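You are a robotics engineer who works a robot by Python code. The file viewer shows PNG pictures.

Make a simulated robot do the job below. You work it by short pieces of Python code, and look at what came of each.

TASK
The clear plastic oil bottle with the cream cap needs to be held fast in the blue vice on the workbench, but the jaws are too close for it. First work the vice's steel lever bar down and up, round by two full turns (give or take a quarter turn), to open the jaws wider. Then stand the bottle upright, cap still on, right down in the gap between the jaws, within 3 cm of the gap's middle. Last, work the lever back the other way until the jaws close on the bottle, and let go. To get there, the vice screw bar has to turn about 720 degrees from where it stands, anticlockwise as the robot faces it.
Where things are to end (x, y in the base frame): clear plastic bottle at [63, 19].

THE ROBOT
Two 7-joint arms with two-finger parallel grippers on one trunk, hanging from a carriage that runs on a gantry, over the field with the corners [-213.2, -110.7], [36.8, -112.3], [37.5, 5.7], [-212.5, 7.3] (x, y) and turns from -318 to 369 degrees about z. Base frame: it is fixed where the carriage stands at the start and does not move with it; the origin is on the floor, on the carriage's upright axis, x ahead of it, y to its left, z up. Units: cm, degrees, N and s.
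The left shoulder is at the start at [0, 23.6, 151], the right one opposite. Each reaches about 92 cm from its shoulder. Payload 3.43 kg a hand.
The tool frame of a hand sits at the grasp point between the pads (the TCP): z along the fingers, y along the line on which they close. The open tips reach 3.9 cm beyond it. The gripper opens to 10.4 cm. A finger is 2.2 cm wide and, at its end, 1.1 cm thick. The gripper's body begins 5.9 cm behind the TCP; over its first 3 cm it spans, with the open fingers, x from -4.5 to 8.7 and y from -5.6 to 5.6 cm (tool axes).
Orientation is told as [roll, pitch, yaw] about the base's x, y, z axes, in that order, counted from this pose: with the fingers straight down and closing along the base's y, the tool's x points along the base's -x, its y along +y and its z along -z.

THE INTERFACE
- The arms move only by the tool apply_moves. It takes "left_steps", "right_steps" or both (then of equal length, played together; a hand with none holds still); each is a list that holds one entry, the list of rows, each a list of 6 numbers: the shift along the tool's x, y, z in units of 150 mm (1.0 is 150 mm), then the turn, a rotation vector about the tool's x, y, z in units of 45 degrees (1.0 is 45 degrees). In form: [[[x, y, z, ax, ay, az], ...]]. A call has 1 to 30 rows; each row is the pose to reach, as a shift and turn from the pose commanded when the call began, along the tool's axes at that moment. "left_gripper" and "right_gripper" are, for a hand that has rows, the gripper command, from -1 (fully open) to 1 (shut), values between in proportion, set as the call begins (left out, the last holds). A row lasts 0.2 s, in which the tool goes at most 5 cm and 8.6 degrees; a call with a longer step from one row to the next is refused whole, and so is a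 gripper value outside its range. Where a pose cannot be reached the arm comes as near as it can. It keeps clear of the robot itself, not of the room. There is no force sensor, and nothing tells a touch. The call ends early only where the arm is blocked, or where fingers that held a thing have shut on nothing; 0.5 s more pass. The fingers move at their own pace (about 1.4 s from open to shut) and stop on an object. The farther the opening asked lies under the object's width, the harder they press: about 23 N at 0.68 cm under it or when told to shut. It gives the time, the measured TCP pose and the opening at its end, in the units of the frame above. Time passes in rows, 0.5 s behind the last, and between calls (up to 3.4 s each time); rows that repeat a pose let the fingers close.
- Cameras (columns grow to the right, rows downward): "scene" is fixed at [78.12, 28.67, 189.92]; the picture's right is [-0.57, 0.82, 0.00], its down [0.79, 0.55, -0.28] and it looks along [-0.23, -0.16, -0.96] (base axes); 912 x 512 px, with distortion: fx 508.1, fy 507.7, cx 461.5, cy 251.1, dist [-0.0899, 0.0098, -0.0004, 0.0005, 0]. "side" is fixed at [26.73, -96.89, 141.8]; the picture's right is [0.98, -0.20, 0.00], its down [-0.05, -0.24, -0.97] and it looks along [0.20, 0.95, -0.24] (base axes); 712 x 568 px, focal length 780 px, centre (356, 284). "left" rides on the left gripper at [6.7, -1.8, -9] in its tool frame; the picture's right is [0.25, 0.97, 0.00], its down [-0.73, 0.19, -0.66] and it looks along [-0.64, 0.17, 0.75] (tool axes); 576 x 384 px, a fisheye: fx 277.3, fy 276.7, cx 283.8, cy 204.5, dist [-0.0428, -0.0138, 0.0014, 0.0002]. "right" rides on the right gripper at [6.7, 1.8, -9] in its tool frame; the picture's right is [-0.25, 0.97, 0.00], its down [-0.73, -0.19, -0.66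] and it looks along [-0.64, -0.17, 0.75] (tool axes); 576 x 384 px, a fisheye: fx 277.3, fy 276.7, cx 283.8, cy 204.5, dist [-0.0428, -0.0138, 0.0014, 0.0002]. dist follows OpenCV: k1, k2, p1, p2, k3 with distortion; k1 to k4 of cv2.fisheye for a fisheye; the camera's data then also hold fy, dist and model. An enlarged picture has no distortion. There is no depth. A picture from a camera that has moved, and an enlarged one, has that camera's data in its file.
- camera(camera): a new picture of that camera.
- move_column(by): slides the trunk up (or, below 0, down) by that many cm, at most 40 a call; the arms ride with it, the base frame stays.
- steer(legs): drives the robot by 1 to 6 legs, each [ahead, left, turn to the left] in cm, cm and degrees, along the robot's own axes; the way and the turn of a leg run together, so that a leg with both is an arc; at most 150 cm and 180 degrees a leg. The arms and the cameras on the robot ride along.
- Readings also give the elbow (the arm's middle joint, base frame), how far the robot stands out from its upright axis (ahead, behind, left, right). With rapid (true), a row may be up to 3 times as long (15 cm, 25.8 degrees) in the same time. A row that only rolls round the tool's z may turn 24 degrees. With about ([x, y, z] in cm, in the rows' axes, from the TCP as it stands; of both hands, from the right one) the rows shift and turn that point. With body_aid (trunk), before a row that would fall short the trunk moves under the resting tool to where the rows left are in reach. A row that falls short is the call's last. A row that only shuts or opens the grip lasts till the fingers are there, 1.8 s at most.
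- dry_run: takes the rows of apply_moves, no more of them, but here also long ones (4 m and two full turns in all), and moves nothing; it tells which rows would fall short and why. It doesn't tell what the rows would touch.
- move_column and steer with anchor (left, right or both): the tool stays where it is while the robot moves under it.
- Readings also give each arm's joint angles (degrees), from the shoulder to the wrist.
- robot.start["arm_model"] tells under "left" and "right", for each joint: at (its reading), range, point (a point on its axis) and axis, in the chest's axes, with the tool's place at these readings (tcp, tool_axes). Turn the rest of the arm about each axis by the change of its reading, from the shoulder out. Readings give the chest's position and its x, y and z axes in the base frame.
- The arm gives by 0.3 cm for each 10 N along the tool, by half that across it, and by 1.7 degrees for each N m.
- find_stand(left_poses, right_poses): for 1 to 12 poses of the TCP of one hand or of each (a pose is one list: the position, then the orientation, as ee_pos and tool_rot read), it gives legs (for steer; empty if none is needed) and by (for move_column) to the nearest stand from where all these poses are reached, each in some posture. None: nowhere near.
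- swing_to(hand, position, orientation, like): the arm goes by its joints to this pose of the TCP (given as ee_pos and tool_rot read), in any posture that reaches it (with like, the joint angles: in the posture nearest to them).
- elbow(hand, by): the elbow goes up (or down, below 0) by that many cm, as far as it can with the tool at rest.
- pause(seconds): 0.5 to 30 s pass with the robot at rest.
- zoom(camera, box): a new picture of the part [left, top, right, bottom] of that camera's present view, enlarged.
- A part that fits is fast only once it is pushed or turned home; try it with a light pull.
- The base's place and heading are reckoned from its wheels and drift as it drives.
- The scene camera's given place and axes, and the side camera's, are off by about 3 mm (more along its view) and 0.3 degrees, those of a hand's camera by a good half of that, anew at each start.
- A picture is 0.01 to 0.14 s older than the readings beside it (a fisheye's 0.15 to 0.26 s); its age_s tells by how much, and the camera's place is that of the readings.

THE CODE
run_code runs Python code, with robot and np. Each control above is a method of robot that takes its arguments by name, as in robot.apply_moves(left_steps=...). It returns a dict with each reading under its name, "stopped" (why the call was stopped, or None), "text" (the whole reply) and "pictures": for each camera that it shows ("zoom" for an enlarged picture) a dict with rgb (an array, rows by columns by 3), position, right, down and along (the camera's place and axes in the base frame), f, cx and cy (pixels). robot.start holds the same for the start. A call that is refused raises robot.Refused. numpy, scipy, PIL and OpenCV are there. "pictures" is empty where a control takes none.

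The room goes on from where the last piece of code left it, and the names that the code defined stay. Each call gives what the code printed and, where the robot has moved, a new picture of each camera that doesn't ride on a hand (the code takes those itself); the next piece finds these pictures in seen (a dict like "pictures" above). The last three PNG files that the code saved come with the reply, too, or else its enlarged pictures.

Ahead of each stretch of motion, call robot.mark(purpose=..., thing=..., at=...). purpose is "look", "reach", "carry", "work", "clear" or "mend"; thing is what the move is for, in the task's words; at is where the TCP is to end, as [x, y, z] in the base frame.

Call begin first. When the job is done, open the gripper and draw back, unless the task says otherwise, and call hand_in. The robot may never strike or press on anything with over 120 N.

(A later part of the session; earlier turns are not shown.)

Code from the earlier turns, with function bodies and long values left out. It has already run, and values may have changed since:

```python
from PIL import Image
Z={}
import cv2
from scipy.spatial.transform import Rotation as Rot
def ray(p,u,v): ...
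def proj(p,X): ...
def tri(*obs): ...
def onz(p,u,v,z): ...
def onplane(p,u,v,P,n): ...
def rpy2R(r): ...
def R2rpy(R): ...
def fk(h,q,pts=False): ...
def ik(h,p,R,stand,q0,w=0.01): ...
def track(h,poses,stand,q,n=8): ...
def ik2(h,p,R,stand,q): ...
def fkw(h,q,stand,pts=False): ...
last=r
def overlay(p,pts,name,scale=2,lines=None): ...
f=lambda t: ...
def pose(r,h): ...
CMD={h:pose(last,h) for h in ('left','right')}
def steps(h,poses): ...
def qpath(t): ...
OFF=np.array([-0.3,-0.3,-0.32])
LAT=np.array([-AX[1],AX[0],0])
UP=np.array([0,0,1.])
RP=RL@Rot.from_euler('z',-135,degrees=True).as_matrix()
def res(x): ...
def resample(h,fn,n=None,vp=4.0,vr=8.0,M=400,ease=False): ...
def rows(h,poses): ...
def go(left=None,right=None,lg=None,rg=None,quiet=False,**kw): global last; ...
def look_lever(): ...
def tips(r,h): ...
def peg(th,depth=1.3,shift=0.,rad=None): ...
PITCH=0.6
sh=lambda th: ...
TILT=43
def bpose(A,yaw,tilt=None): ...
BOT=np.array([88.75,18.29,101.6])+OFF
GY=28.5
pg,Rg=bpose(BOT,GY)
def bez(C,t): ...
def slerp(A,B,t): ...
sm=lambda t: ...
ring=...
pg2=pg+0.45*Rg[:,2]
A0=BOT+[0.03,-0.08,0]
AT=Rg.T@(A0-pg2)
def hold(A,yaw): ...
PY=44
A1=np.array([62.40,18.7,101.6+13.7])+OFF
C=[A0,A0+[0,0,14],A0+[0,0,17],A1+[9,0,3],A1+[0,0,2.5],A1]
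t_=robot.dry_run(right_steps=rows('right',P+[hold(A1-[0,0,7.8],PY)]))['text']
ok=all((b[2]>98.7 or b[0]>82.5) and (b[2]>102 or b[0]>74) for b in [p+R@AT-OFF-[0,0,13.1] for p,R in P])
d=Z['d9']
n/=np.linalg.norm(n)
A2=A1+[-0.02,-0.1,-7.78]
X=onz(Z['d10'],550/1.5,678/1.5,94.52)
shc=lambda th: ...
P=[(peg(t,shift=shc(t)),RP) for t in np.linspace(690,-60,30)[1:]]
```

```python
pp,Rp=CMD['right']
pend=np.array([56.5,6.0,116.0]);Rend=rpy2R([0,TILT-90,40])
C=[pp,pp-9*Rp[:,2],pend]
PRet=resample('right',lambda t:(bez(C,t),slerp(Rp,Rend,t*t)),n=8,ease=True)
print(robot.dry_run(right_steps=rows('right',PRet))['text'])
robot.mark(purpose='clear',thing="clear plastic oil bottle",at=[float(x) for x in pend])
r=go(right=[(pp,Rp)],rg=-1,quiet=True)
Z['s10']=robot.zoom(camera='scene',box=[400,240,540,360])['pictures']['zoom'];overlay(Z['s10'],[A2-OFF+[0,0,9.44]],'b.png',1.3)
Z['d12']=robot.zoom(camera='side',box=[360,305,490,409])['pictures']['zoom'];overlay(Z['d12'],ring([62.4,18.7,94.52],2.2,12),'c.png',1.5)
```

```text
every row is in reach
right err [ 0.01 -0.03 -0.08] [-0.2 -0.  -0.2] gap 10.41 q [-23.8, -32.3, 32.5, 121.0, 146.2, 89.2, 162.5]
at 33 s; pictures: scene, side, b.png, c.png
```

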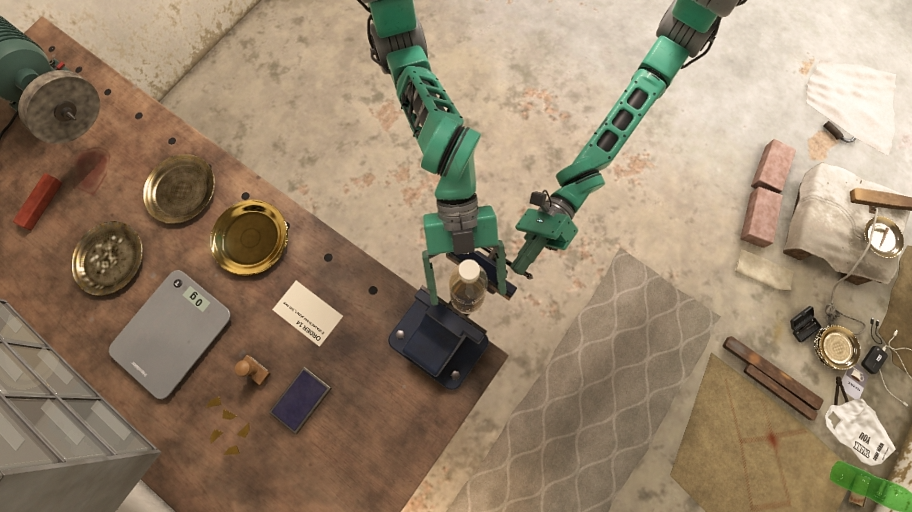

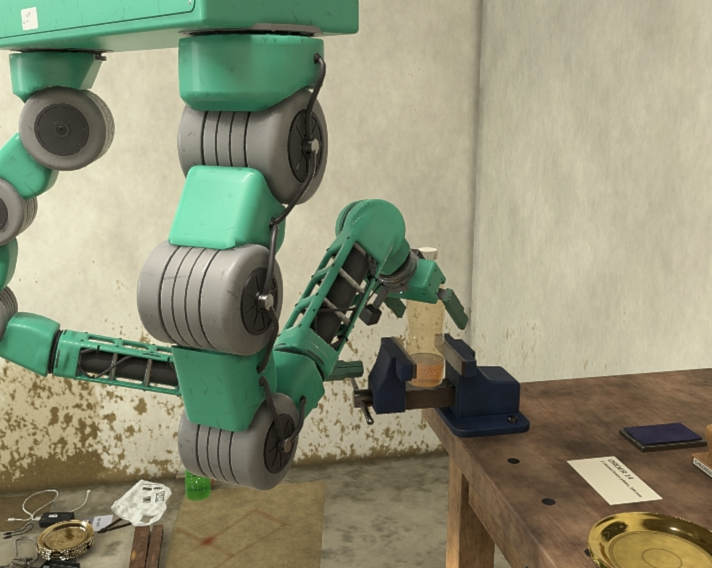

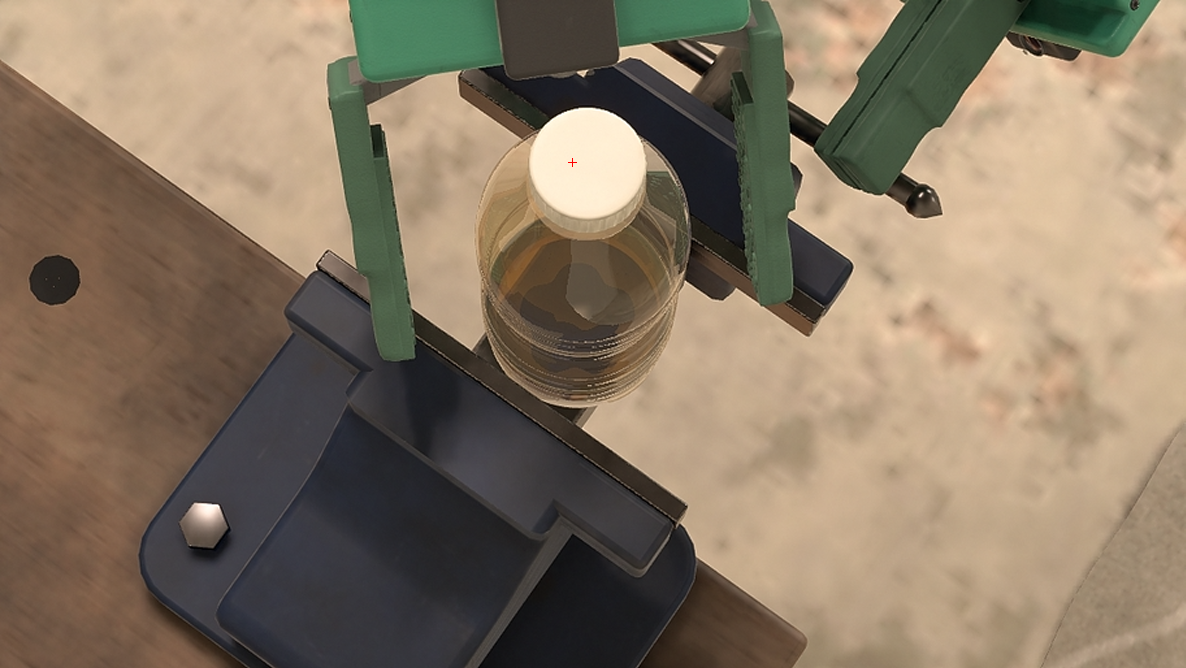

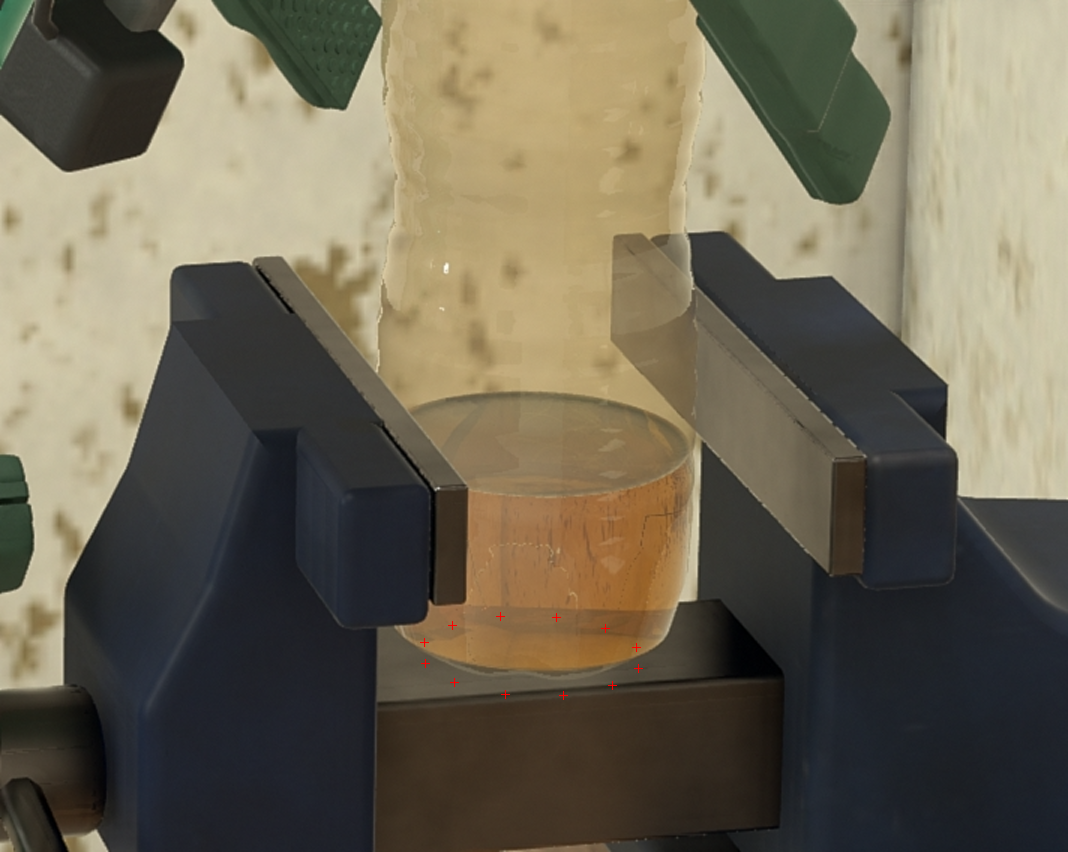

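```python
shc=lambda th:PITCH*(min(715,th+160))/360
u=np.linspace(0,1,9)[1:];u=0.5*u+0.5*(3*u**2-2*u**3)
PLf=[(peg(690-(690-563)*x,shift=1.19),RP) for x in u]
t_=robot.dry_run(left_steps=rows('left',PLf),right_steps=rows('right',PRet))['text'];print(t_)
if 'every row' in t_:
    r=go(left=PLf,right=PRet,quiet=True)
    inc=np.array([8,12]+[19]*22+[16,11,7.]);inc*=(563-85)/inc.sum()
    P=[(peg(t,shift=shc(t)),RP) for t in 563-np.cumsum(inc)]
    t_=robot.dry_run(left_steps=rows('left',P))['text'];print(t_)
    if 'every row' in t_ and not r['stopped']:
        robot.mark(purpose='work',thing="vice's steel lever bar",at=[float(x) for x in P[-1][0]])
        r=go(left=P,quiet=True);TH=85
def look2():
    a=robot.zoom(camera='side',box=[340,320,490,440])['pictures']['zoom']
    b=robot.zoom(camera='scene',box=[410,225,550,345])['pictures']['zoom']
    c=robot.camera(camera='left')['pictures']['left'];e=robot.camera(camera='right')['pictures']['right']
    overlay(a,[[0,0,0]],'a.png',1.5);overlay(b,[[0,0,0]],'b.png',1.3);Image.fromarray(np.hstack([c['rgb'],e['rgb']])).save('c.png')
    return a,b,c,e
H=[look2()]
```

```text
every row is in reach
left err [ 0.06 -0.06  0.12] [-0.  -0.2  0.2] gap 0.0 q [-59.1, -48.4, 33.8, 88.9, 53.8, 37.8, 65.8]
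right err [-0.15  0.05  0.13] [0.  0.3 0. ] gap 10.41 q [-17.0, -53.6, 34.8, 147.3, 144.8, 98.5, 155.4]
every row is in reach
left err [ 0.28 -0.13  0.1 ] [ 0.1 -0.2  0. ] gap 0.0 q [-43.9, -37.9, 21.1, 81.5, 20.5, 33.2, 100.5]
at 41 s; pictures: scene, side, a.png, b.png, c.png
```

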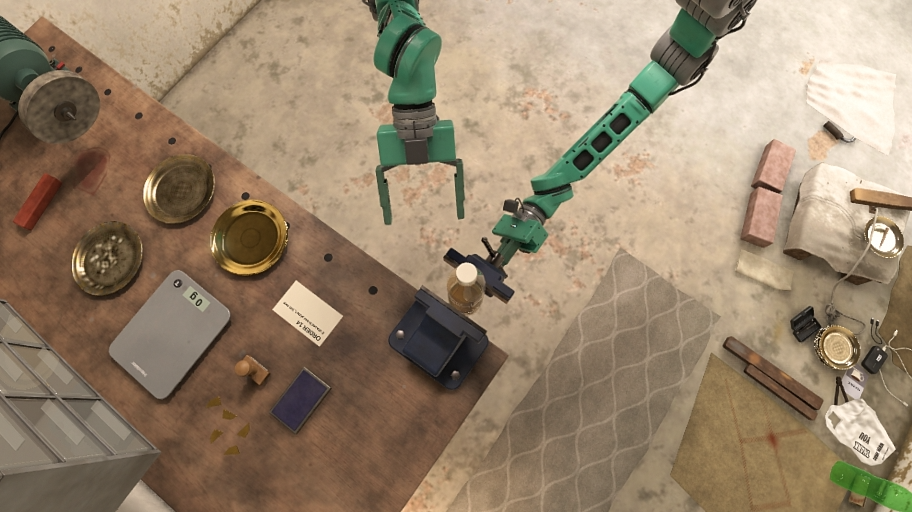

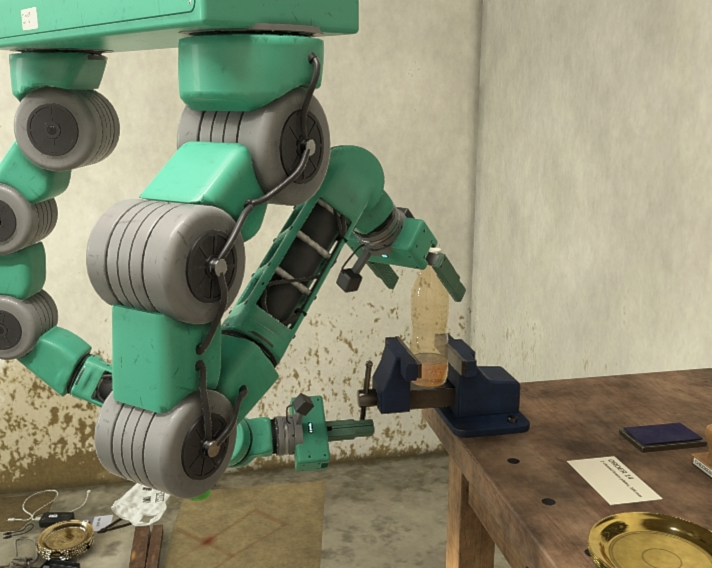

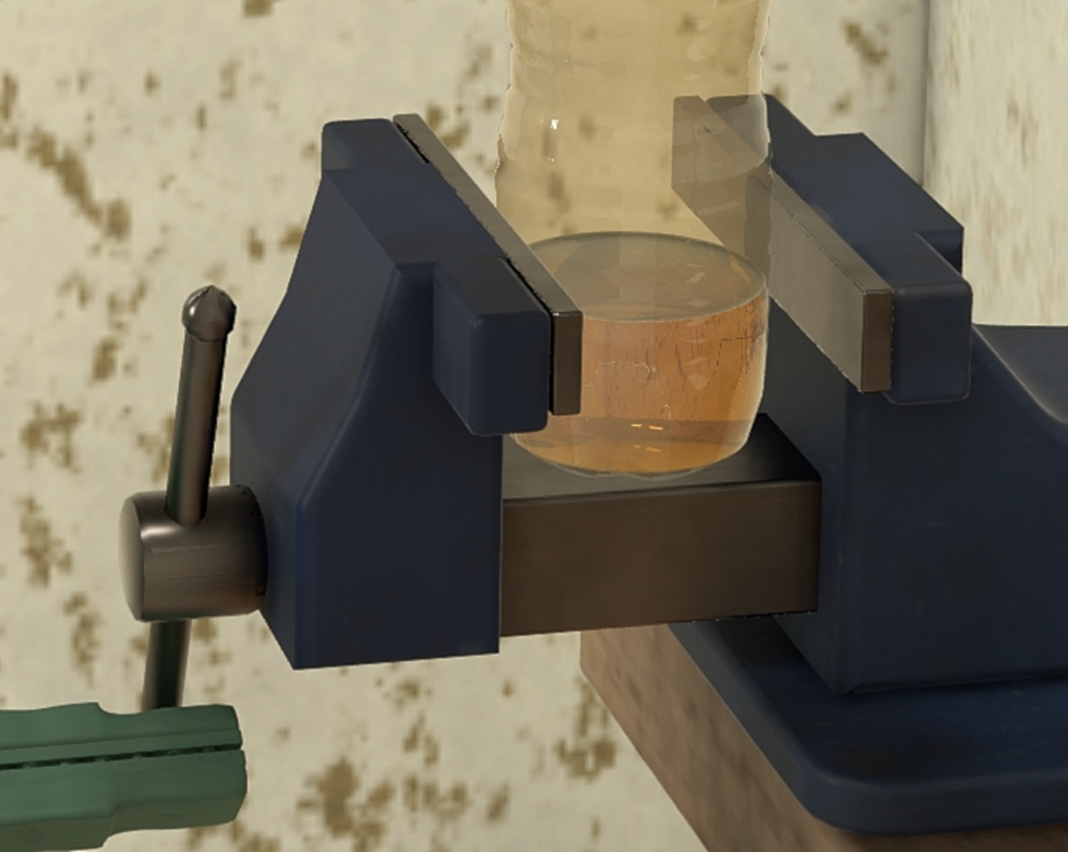

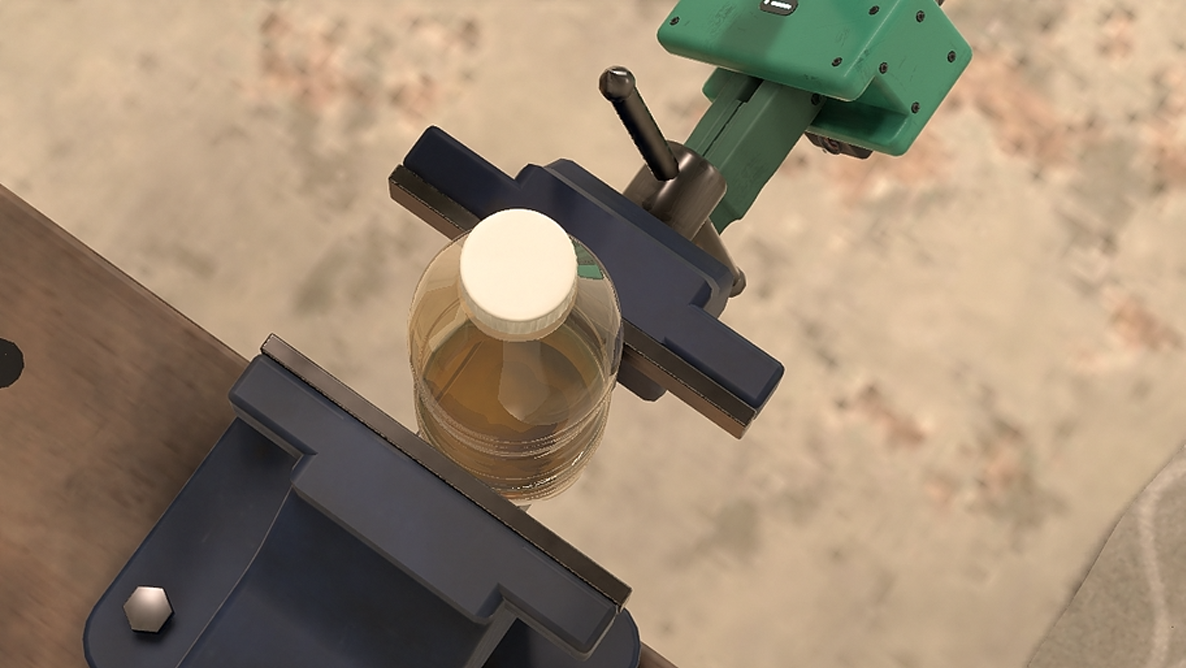

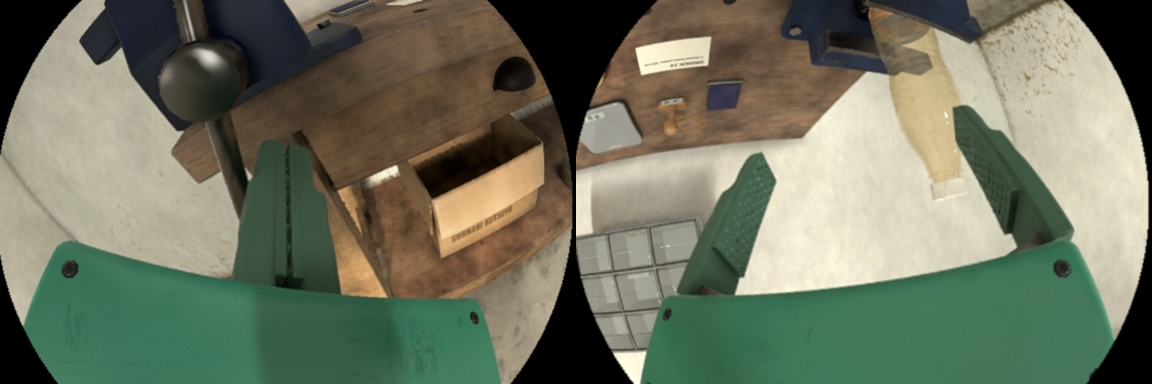

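```python
def gray(p): return cv2.GaussianBlur(cv2.cvtColor(np.ascontiguousarray(p['rgb']),cv2.COLOR_RGB2GRAY).astype(np.float32),(0,0),1.0)
def match(ref,cur,box,m=25):
    x0,y0,x1,y1=box;T=ref[y0:y1,x0:x1];S=cur[y0-m:y1+m,x0-m:x1+m]
    R=cv2.matchTemplate(S,T,cv2.TM_CCOEFF_NORMED);_,mx,_,(x,y)=cv2.minMaxLoc(R)
    sp=lambda a,b,c:0.5*(a-c)/(a-2*b+c)
    try: return np.array([x-m+sp(*R[y,x-1:x+2]),y-m+sp(*R[y-1:y+2,x])])
    except Exception: return np.array([x-m,y-m],float)
refA,refB=gray(H[0][0]),gray(H[0][1])
BIAS=np.array([0.1,-0.03,0.15])
LOG=[]
def meas():
    a=robot.zoom(camera='side',box=[340,320,490,440])['pictures']['zoom']
    b=robot.zoom(camera='scene',box=[410,225,550,345])['pictures']['zoom']
    j=match(refA,gray(a),(300,195,384,280))[0]/(a['f']/119.5*0.965)*10
    c=match(refB,gray(b),(345,152,455,262))/(b['f']/75)*10
    t=np.radians(TH);tang=np.sin(t)*LAT+np.cos(t)*UP
    p,R=pose(last,'left');e=p-CMD['left'][0]-BIAS
    o=dict(th=TH,jaw_mm=round(float(j),2),free_mm=round((85-TH)/60,2),cap_mm=c.round(2),lag=round(float(-e@tang),2),rot=round(float(np.degrees(Rot.from_matrix(R@RP.T).magnitude())),2))
    LOG.append((o,a,b));print(o);return o
meas()
def tighten(d):
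    global TH
    P=[(peg(t,shift=shc(t)+0.1),RP) for t in (TH-d/2,TH-d)]
    r=go(left=P,quiet=True);TH-=d;return r
robot.mark(purpose='work',thing="vice's steel lever bar",at=[float(x) for x in peg(0,shift=shc(0))])
for k in range(5):
    r=tighten(11);o=meas()
    if r['stopped'] or o['lag']>0.3 or o['free_mm']-o['jaw_mm']>0.15: break
```

```text
{'th': 85, 'jaw_mm': 0.0, 'free_mm': 0.0, 'cap_mm': array([ 0., -0.], dtype=float32), 'lag': 0.11, 'rot': 0.23}
left err [ 0.1  -0.09  0.01] [-0.  -0.1  0. ] gap 0.0 q [-41.0, -38.3, 20.5, 82.5, 15.4, 31.8, 105.7]
{'th': 74, 'jaw_mm': 0.2, 'free_mm': 0.18, 'cap_mm': array([-0.01,  0.  ], dtype=float32), 'lag': 0.1, 'rot': 0.15}
left err [ 0.19 -0.16 -0.04] [-0.  -0.1 -0.1] gap 0.0 q [-38.4, -38.7, 20.3, 83.6, 10.7, 30.2, 110.7]
{'th': 63, 'jaw_mm': 0.36, 'free_mm': 0.37, 'cap_mm': array([-0.01,  0.  ], dtype=float32), 'lag': 0.21, 'rot': 0.15}
left err [ 0.23 -0.24 -0.05] [ 0.1 -0.  -0. ] gap 0.0 q [-35.8, -39.4, 20.4, 85.1, 5.8, 28.5, 115.8]
{'th': 52, 'jaw_mm': 0.56, 'free_mm': 0.55, 'cap_mm': array([-0.,  0.], dtype=float32), 'lag': 0.29, 'rot': 0.1}
left err [-0.   -0.14 -0.01] [-0.  -0.1  0.1] gap 0.0 q [-33.5, -40.4, 20.6, 86.7, 1.3, 27.0, 120.7]
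{'th': 41, 'jaw_mm': 0.75, 'free_mm': 0.73, 'cap_mm': array([0., 0.], dtype=float32), 'lag': 0.2, 'rot': 0.1}
left err [ 0.05 -0.06  0.06] [-0.  -0.1 -0. ] gap 0.0 q [-31.6, -41.4, 21.2, 88.5, -3.0, 25.4, 125.3]
{'th': 30, 'jaw_mm': 0.98, 'free_mm': 0.92, 'cap_mm': array([0.01, 0.  ], dtype=float32), 'lag': 0.09, 'rot': 0.08}
at 45 s; pictures: scene, side, 095_zoom.png, 097_zoom.png, 098_zoom.png
```

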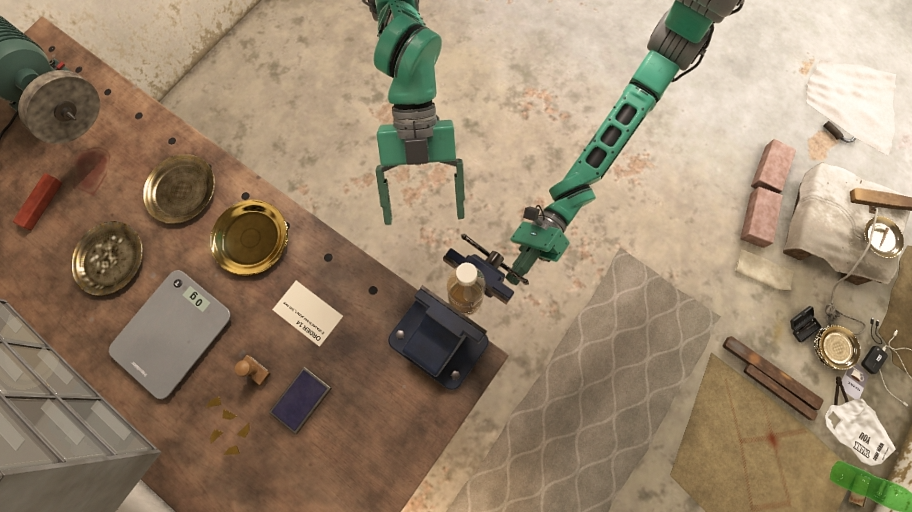

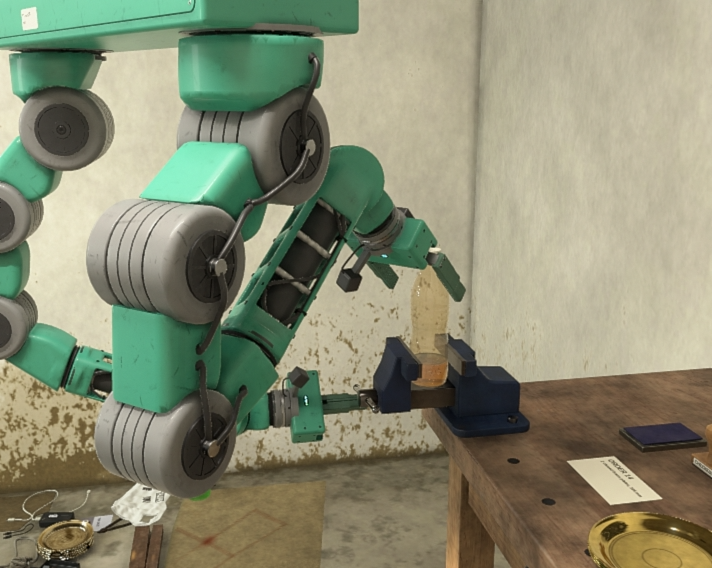

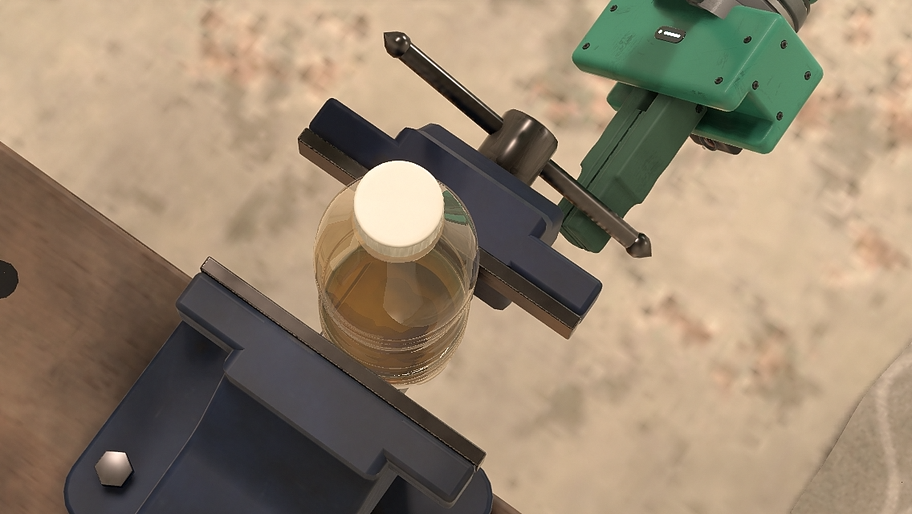

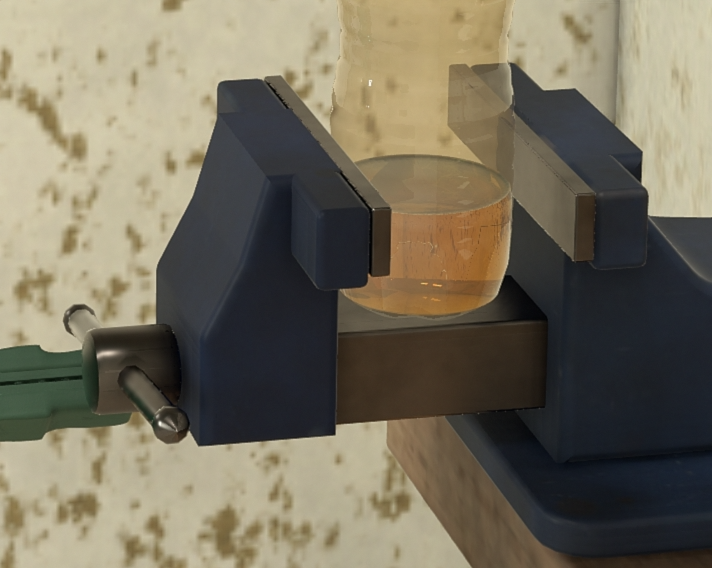

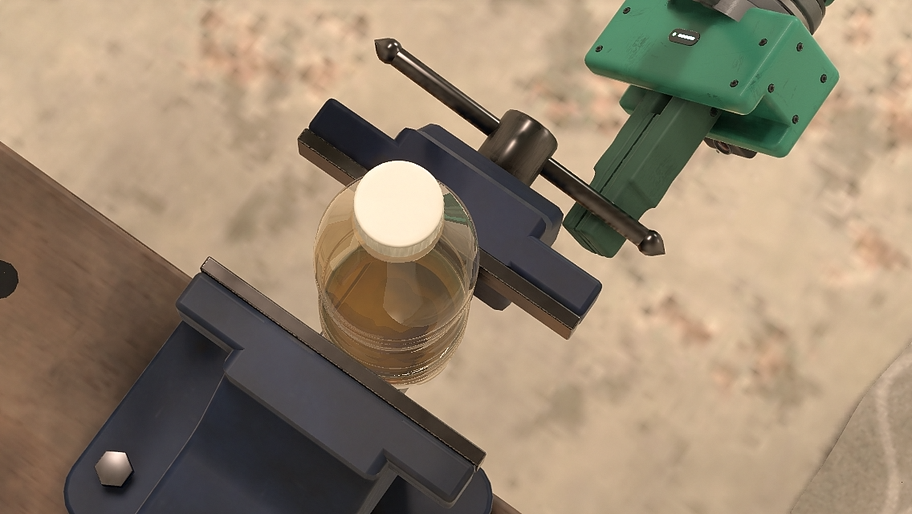

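```python
for k in range(5):
    r=tighten(12);o=meas()
    if r['stopped'] or o['lag']>0.36 or o['rot']>0.6 or o['free_mm']-o['jaw_mm']>0.12: break
```

```text
left err [0.18 0.02 0.19] [-0.  -0.1  0.2] gap 0.0 q [-30.2, -42.8, 22.0, 90.6, -6.2, 23.6, 129.3]
{'th': 18, 'jaw_mm': 1.17, 'free_mm': 1.12, 'cap_mm': array([0.02, 0.  ], dtype=float32), 'lag': -0.06, 'rot': 0.28}
left err [ 0.01 -0.06 -0.05] [ 0.1 -0.1  0.1] gap 0.0 q [-29.4, -44.2, 22.9, 92.5, -8.5, 22.0, 132.3]
{'th': 6, 'jaw_mm': 1.36, 'free_mm': 1.32, 'cap_mm': array([0.03, 0.  ], dtype=float32), 'lag': 0.21, 'rot': 0.22}
left err [ 0.03 -0.04  0.12] [-0.  -0.1  0.3] gap 0.0 q [-29.5, -45.6, 23.8, 94.6, -7.8, 20.0, 132.6]
{'th': -6, 'jaw_mm': 1.45, 'free_mm': 1.52, 'cap_mm': array([0.03, 0.  ], dtype=float32), 'lag': 0.03, 'rot': 0.28}
left err [ 0.06 -0.04  0.12] [-0.  -0.4  0.4] gap 0.0 q [-30.1, -46.6, 24.6, 96.3, -5.4, 18.5, 131.1]
{'th': -18, 'jaw_mm': 1.72, 'free_mm': 1.72, 'cap_mm': array([0.03, 0.  ], dtype=float32), 'lag': 0.03, 'rot': 0.5}
left err [-0.04 -0.13  0.1 ] [-0.  -0.3  0.4] gap 0.0 q [-31.7, -47.9, 25.5, 98.0, 1.2, 16.9, 125.5]
{'th': -30, 'jaw_mm': 1.92, 'free_mm': 1.92, 'cap_mm': array([0.04, 0.  ], dtype=float32), 'lag': -0.01, 'rot': 0.48}
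at 49 s; pictures: scene, side, 111_zoom.png, 113_zoom.png, 114_zoom.png
```

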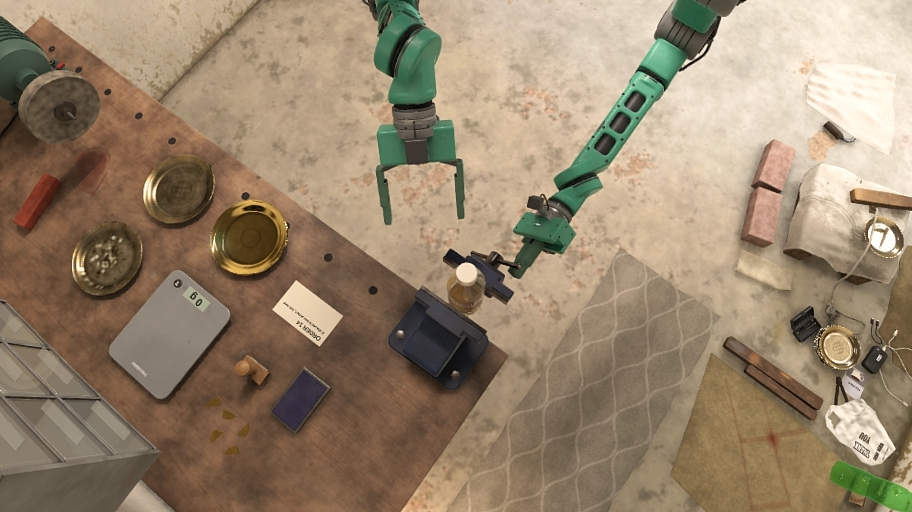

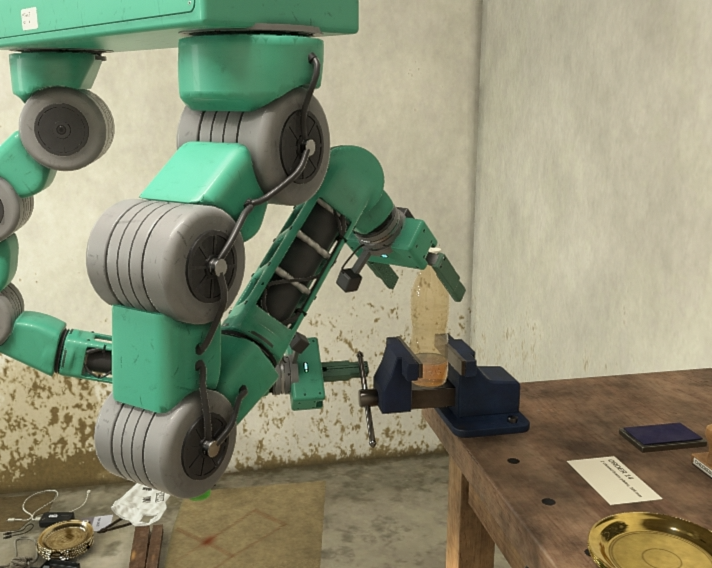

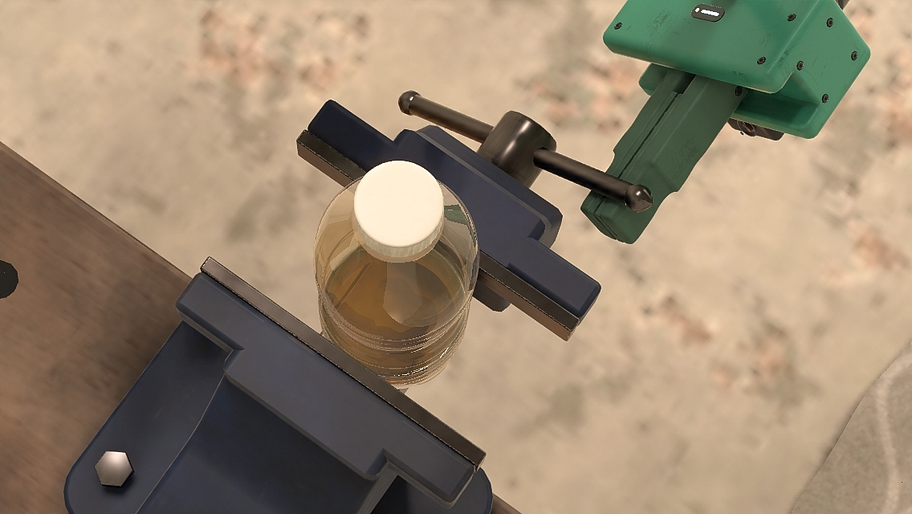

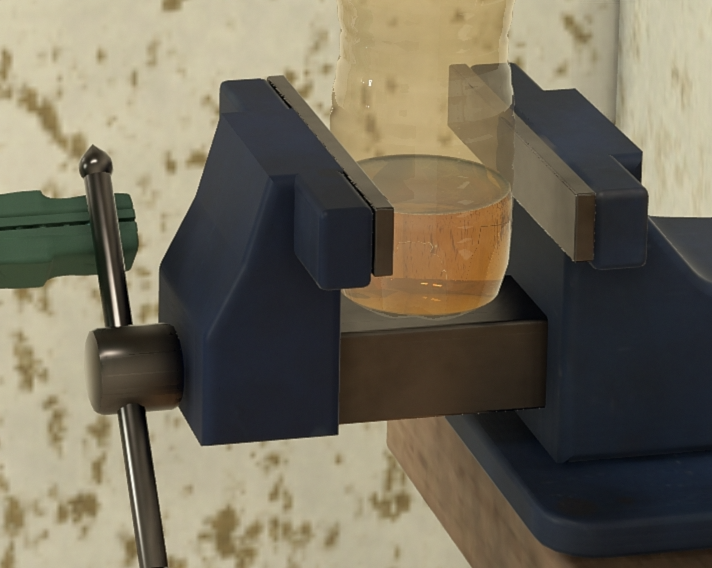

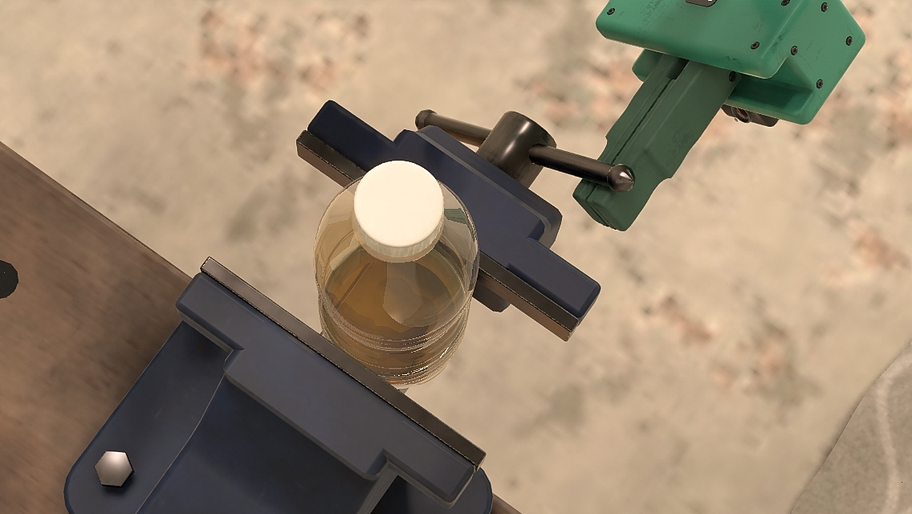

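```python
robot.mark(purpose='work',thing="vice's steel lever bar",at=[float(x) for x in peg(-80,shift=shc(-80))])
for k in range(5):
    r=tighten(12);o=meas()
    if r['stopped'] or o['lag']>0.33 or o['rot']>0.9 or o['free_mm']-o['jaw_mm']>0.12 or np.linalg.norm(o['cap_mm'])>0.15: break
```

```text
left err [0.13 0.03 0.26] [-0.  -0.4  0.4] gap 0.0 q [-33.5, -49.2, 27.1, 99.0, 9.8, 15.8, 117.6]
{'th': -42, 'jaw_mm': 2.08, 'free_mm': 2.12, 'cap_mm': array([0.03, 0.  ], dtype=float32), 'lag': -0.04, 'rot': 0.5}
left err [ 0.15 -0.01 -0.  ] [-0.  -0.1  0.1] gap 0.0 q [-36.0, -51.1, 30.0, 98.6, 20.5, 16.0, 107.0]
{'th': -54, 'jaw_mm': 2.27, 'free_mm': 2.32, 'cap_mm': array([0.04, 0.01], dtype=float32), 'lag': 0.11, 'rot': 0.2}
left err [ 0.16 -0.01  0.1 ] [ 0.1 -0.2  0. ] gap 0.0 q [-38.9, -53.3, 34.0, 97.0, 30.5, 17.4, 96.6]
{'th': -66, 'jaw_mm': 2.47, 'free_mm': 2.52, 'cap_mm': array([0.02, 0.01], dtype=float32), 'lag': 0.04, 'rot': 0.23}
left err [0.09 0.06 0.02] [ 0.1 -0.1  0.2] gap 0.0 q [-41.8, -55.3, 37.7, 95.1, 38.2, 19.6, 88.1]
{'th': -78, 'jaw_mm': 2.71, 'free_mm': 2.72, 'cap_mm': array([-0.01,  0.03], dtype=float32), 'lag': 0.11, 'rot': 0.21}
left err [0.12 0.02 0.2 ] [-0.1 -0.2  0.2] gap 0.0 q [-45.0, -55.4, 38.7, 94.6, 45.5, 22.1, 79.9]
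{'th': -90, 'jaw_mm': 2.9, 'free_mm': 2.92, 'cap_mm': array([-0.07,  0.1 ], dtype=float32), 'lag': 0.05, 'rot': 0.32}
at 54 s; pictures: scene, side, 127_zoom.png, 129_zoom.png, 130_zoom.png
```

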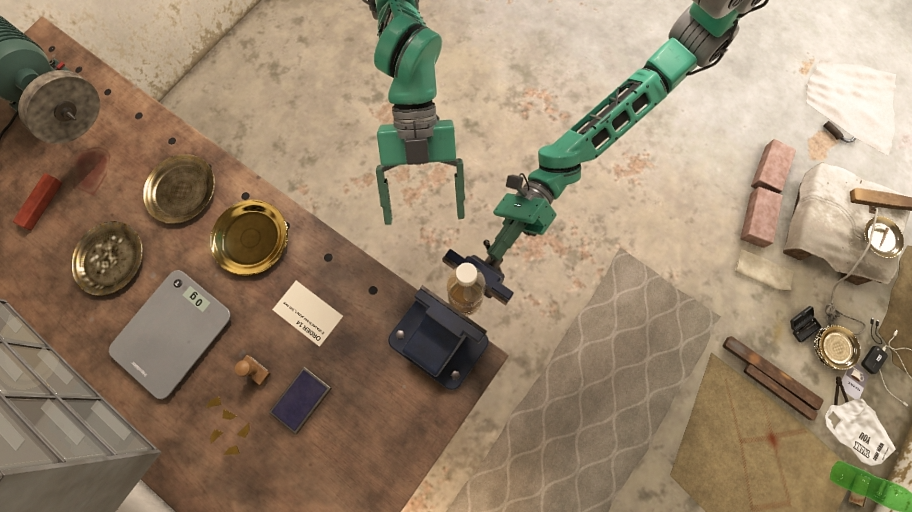

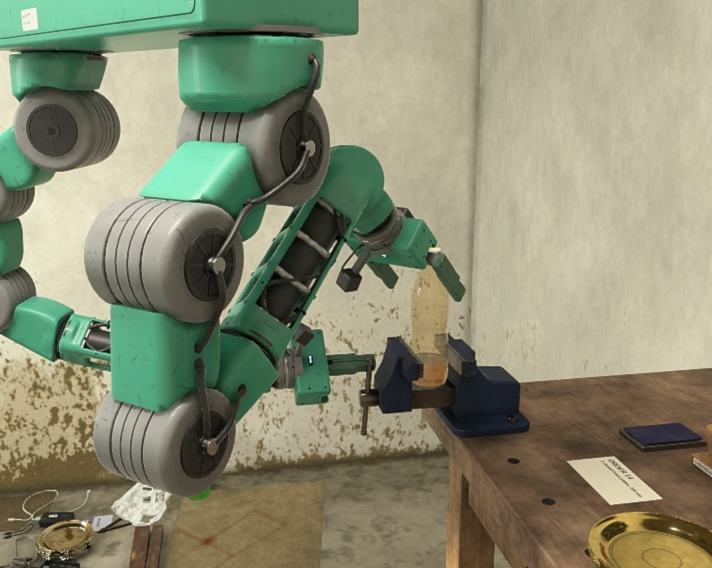

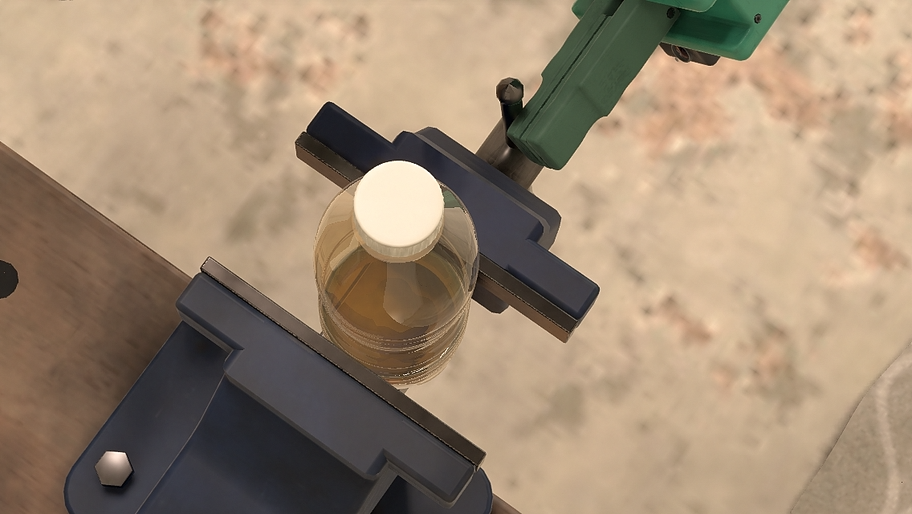

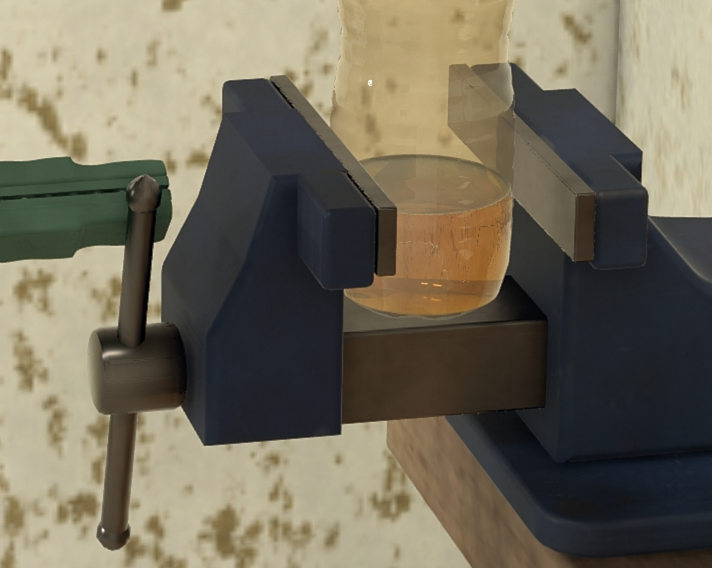

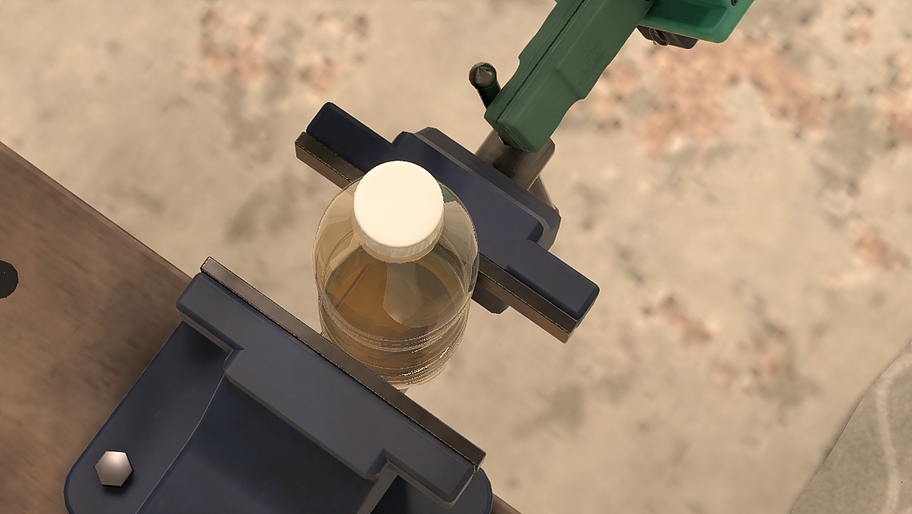

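```python
robot.mark(purpose='work',thing="vice's steel lever bar",at=[float(x) for x in peg(-134,shift=shc(-134))])
for k in range(4):
    r=tighten(11);o=meas()
    if r['stopped'] or o['lag']>0.3 or o['rot']>0.8 or o['free_mm']-o['jaw_mm']>0.15: break
```

```text
left err [ 0.1   0.07 -0.  ] [-0.  -0.1  0.2] gap 0.0 q [-47.8, -55.8, 40.5, 92.8, 49.0, 24.9, 75.3]
{'th': -101, 'jaw_mm': 3.07, 'free_mm': 3.1, 'cap_mm': array([-0.1 ,  0.17], dtype=float32), 'lag': 0.07, 'rot': 0.28}
left err [ 0.13 -0.04  0.09] [-0.  -0.1  0.1] gap 0.0 q [-50.5, -55.5, 41.7, 91.0, 51.6, 27.6, 71.7]
{'th': -112, 'jaw_mm': 3.2, 'free_mm': 3.28, 'cap_mm': array([-0.15,  0.24], dtype=float32), 'lag': -0.04, 'rot': 0.2}
left err [0.05 0.08 0.1 ] [-0.  -0.1  0. ] gap 0.0 q [-52.8, -54.8, 42.1, 89.4, 53.0, 30.2, 69.2]
{'th': -123, 'jaw_mm': 3.35, 'free_mm': 3.47, 'cap_mm': array([-0.16,  0.29], dtype=float32), 'lag': 0.06, 'rot': 0.15}
left err [0.17 0.12 0.22] [ 0.1 -0.3  0.2] gap 0.0 q [-54.8, -53.7, 42.1, 87.8, 53.6, 32.7, 67.6]
{'th': -134, 'jaw_mm': 3.52, 'free_mm': 3.65, 'cap_mm': array([-0.2 ,  0.35], dtype=float32), 'lag': 0.16, 'rot': 0.35}
at 57 s; pictures: scene, side, 140_zoom.png, 142_zoom.png, 143_zoom.png
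```

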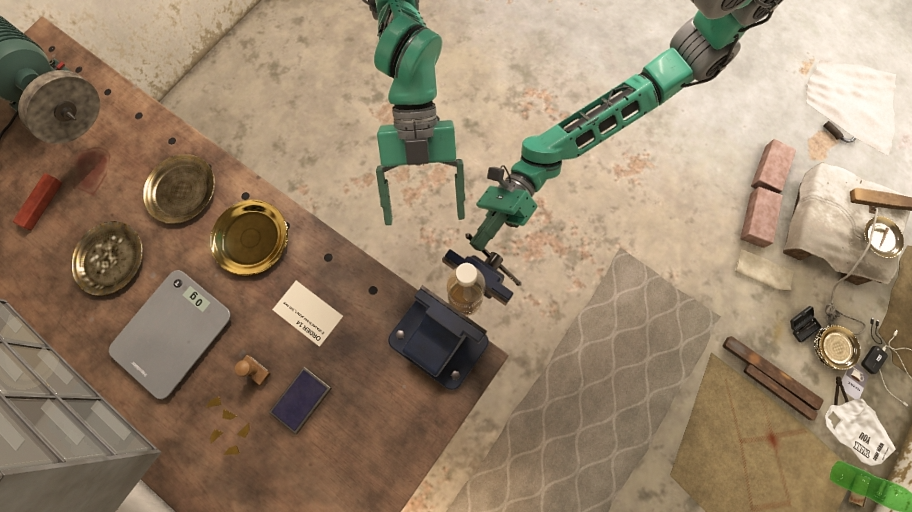

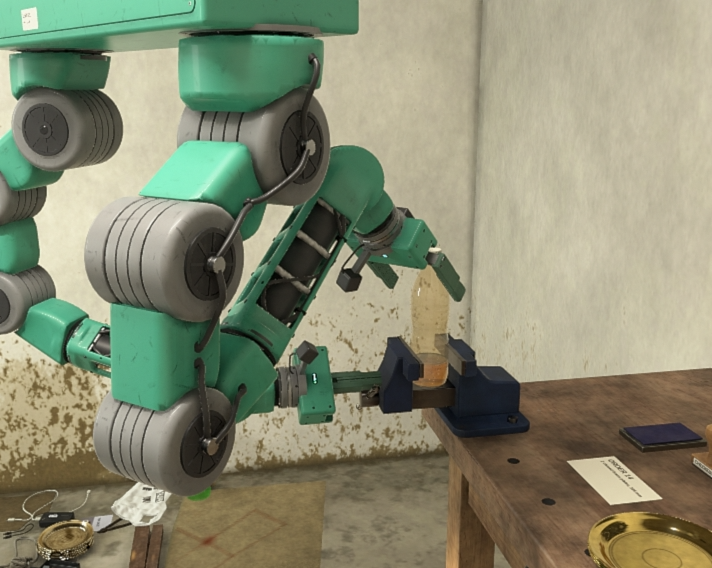

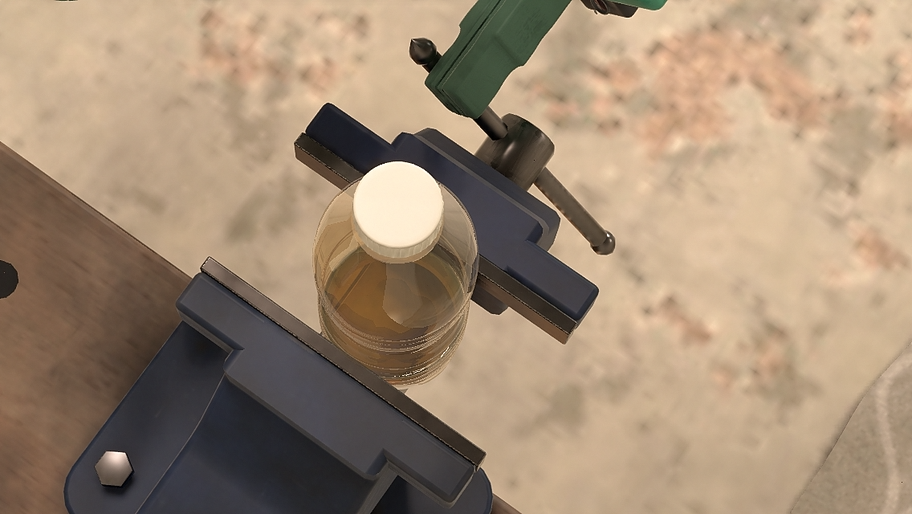

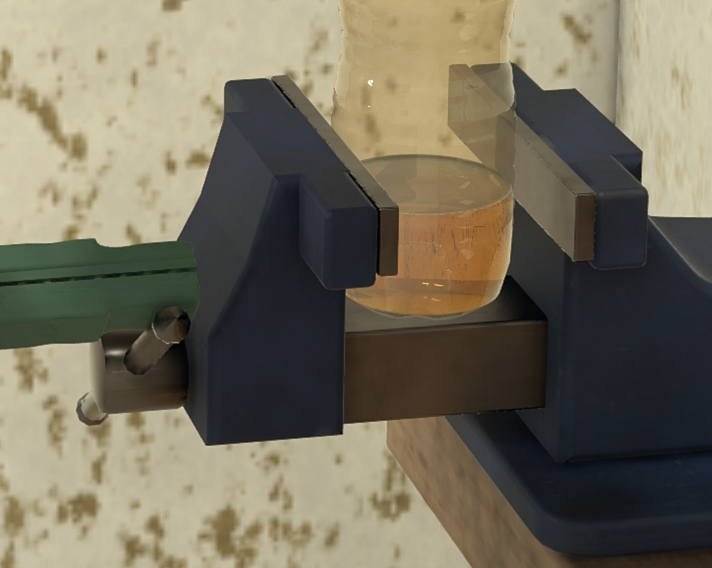

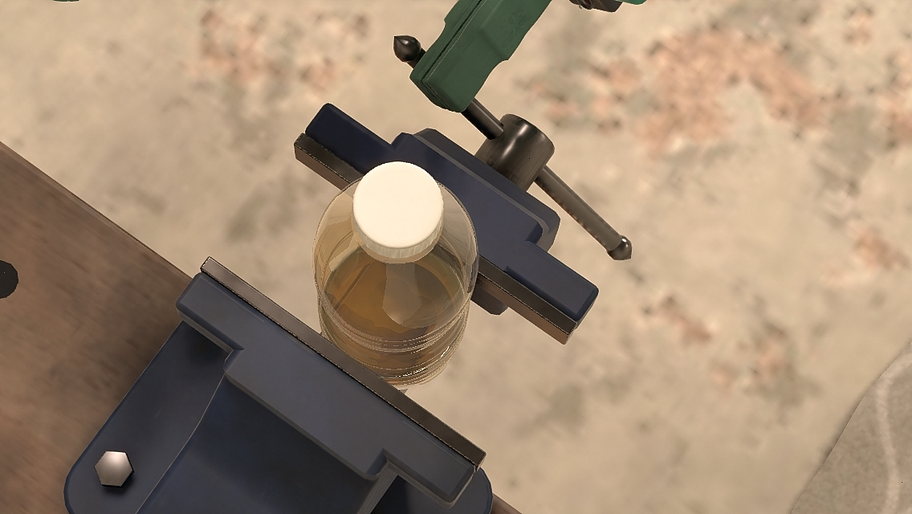

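```python
robot.mark(purpose='work',thing="vice's steel lever bar",at=[float(x) for x in peg(-164,shift=shc(-164))])
for k in range(3):
    r=tighten(10);o=meas()
    if r['stopped'] or o['lag']>0.3 or o['rot']>0.8: break
```

```text
left err [0.06 0.02 0.14] [ 0.1 -0.4  0.3] gap 0.0 q [-56.3, -52.4, 41.6, 86.2, 53.4, 34.5, 67.2]
{'th': -144, 'jaw_mm': 3.7, 'free_mm': 3.82, 'cap_mm': array([-0.25,  0.4 ], dtype=float32), 'lag': 0.02, 'rot': 0.45}
left err [0.16 0.17 0.5 ] [ 0.1 -0.6  0.5] gap 0.0 q [-57.4, -51.0, 40.9, 84.7, 52.8, 36.3, 67.2]
{'th': -154, 'jaw_mm': 3.83, 'free_mm': 3.98, 'cap_mm': array([-0.26,  0.43], dtype=float32), 'lag': 0.4, 'rot': 0.74}
at 59 s; pictures: scene, side, 147_zoom.png, 149_zoom.png, 150_zoom.png
```

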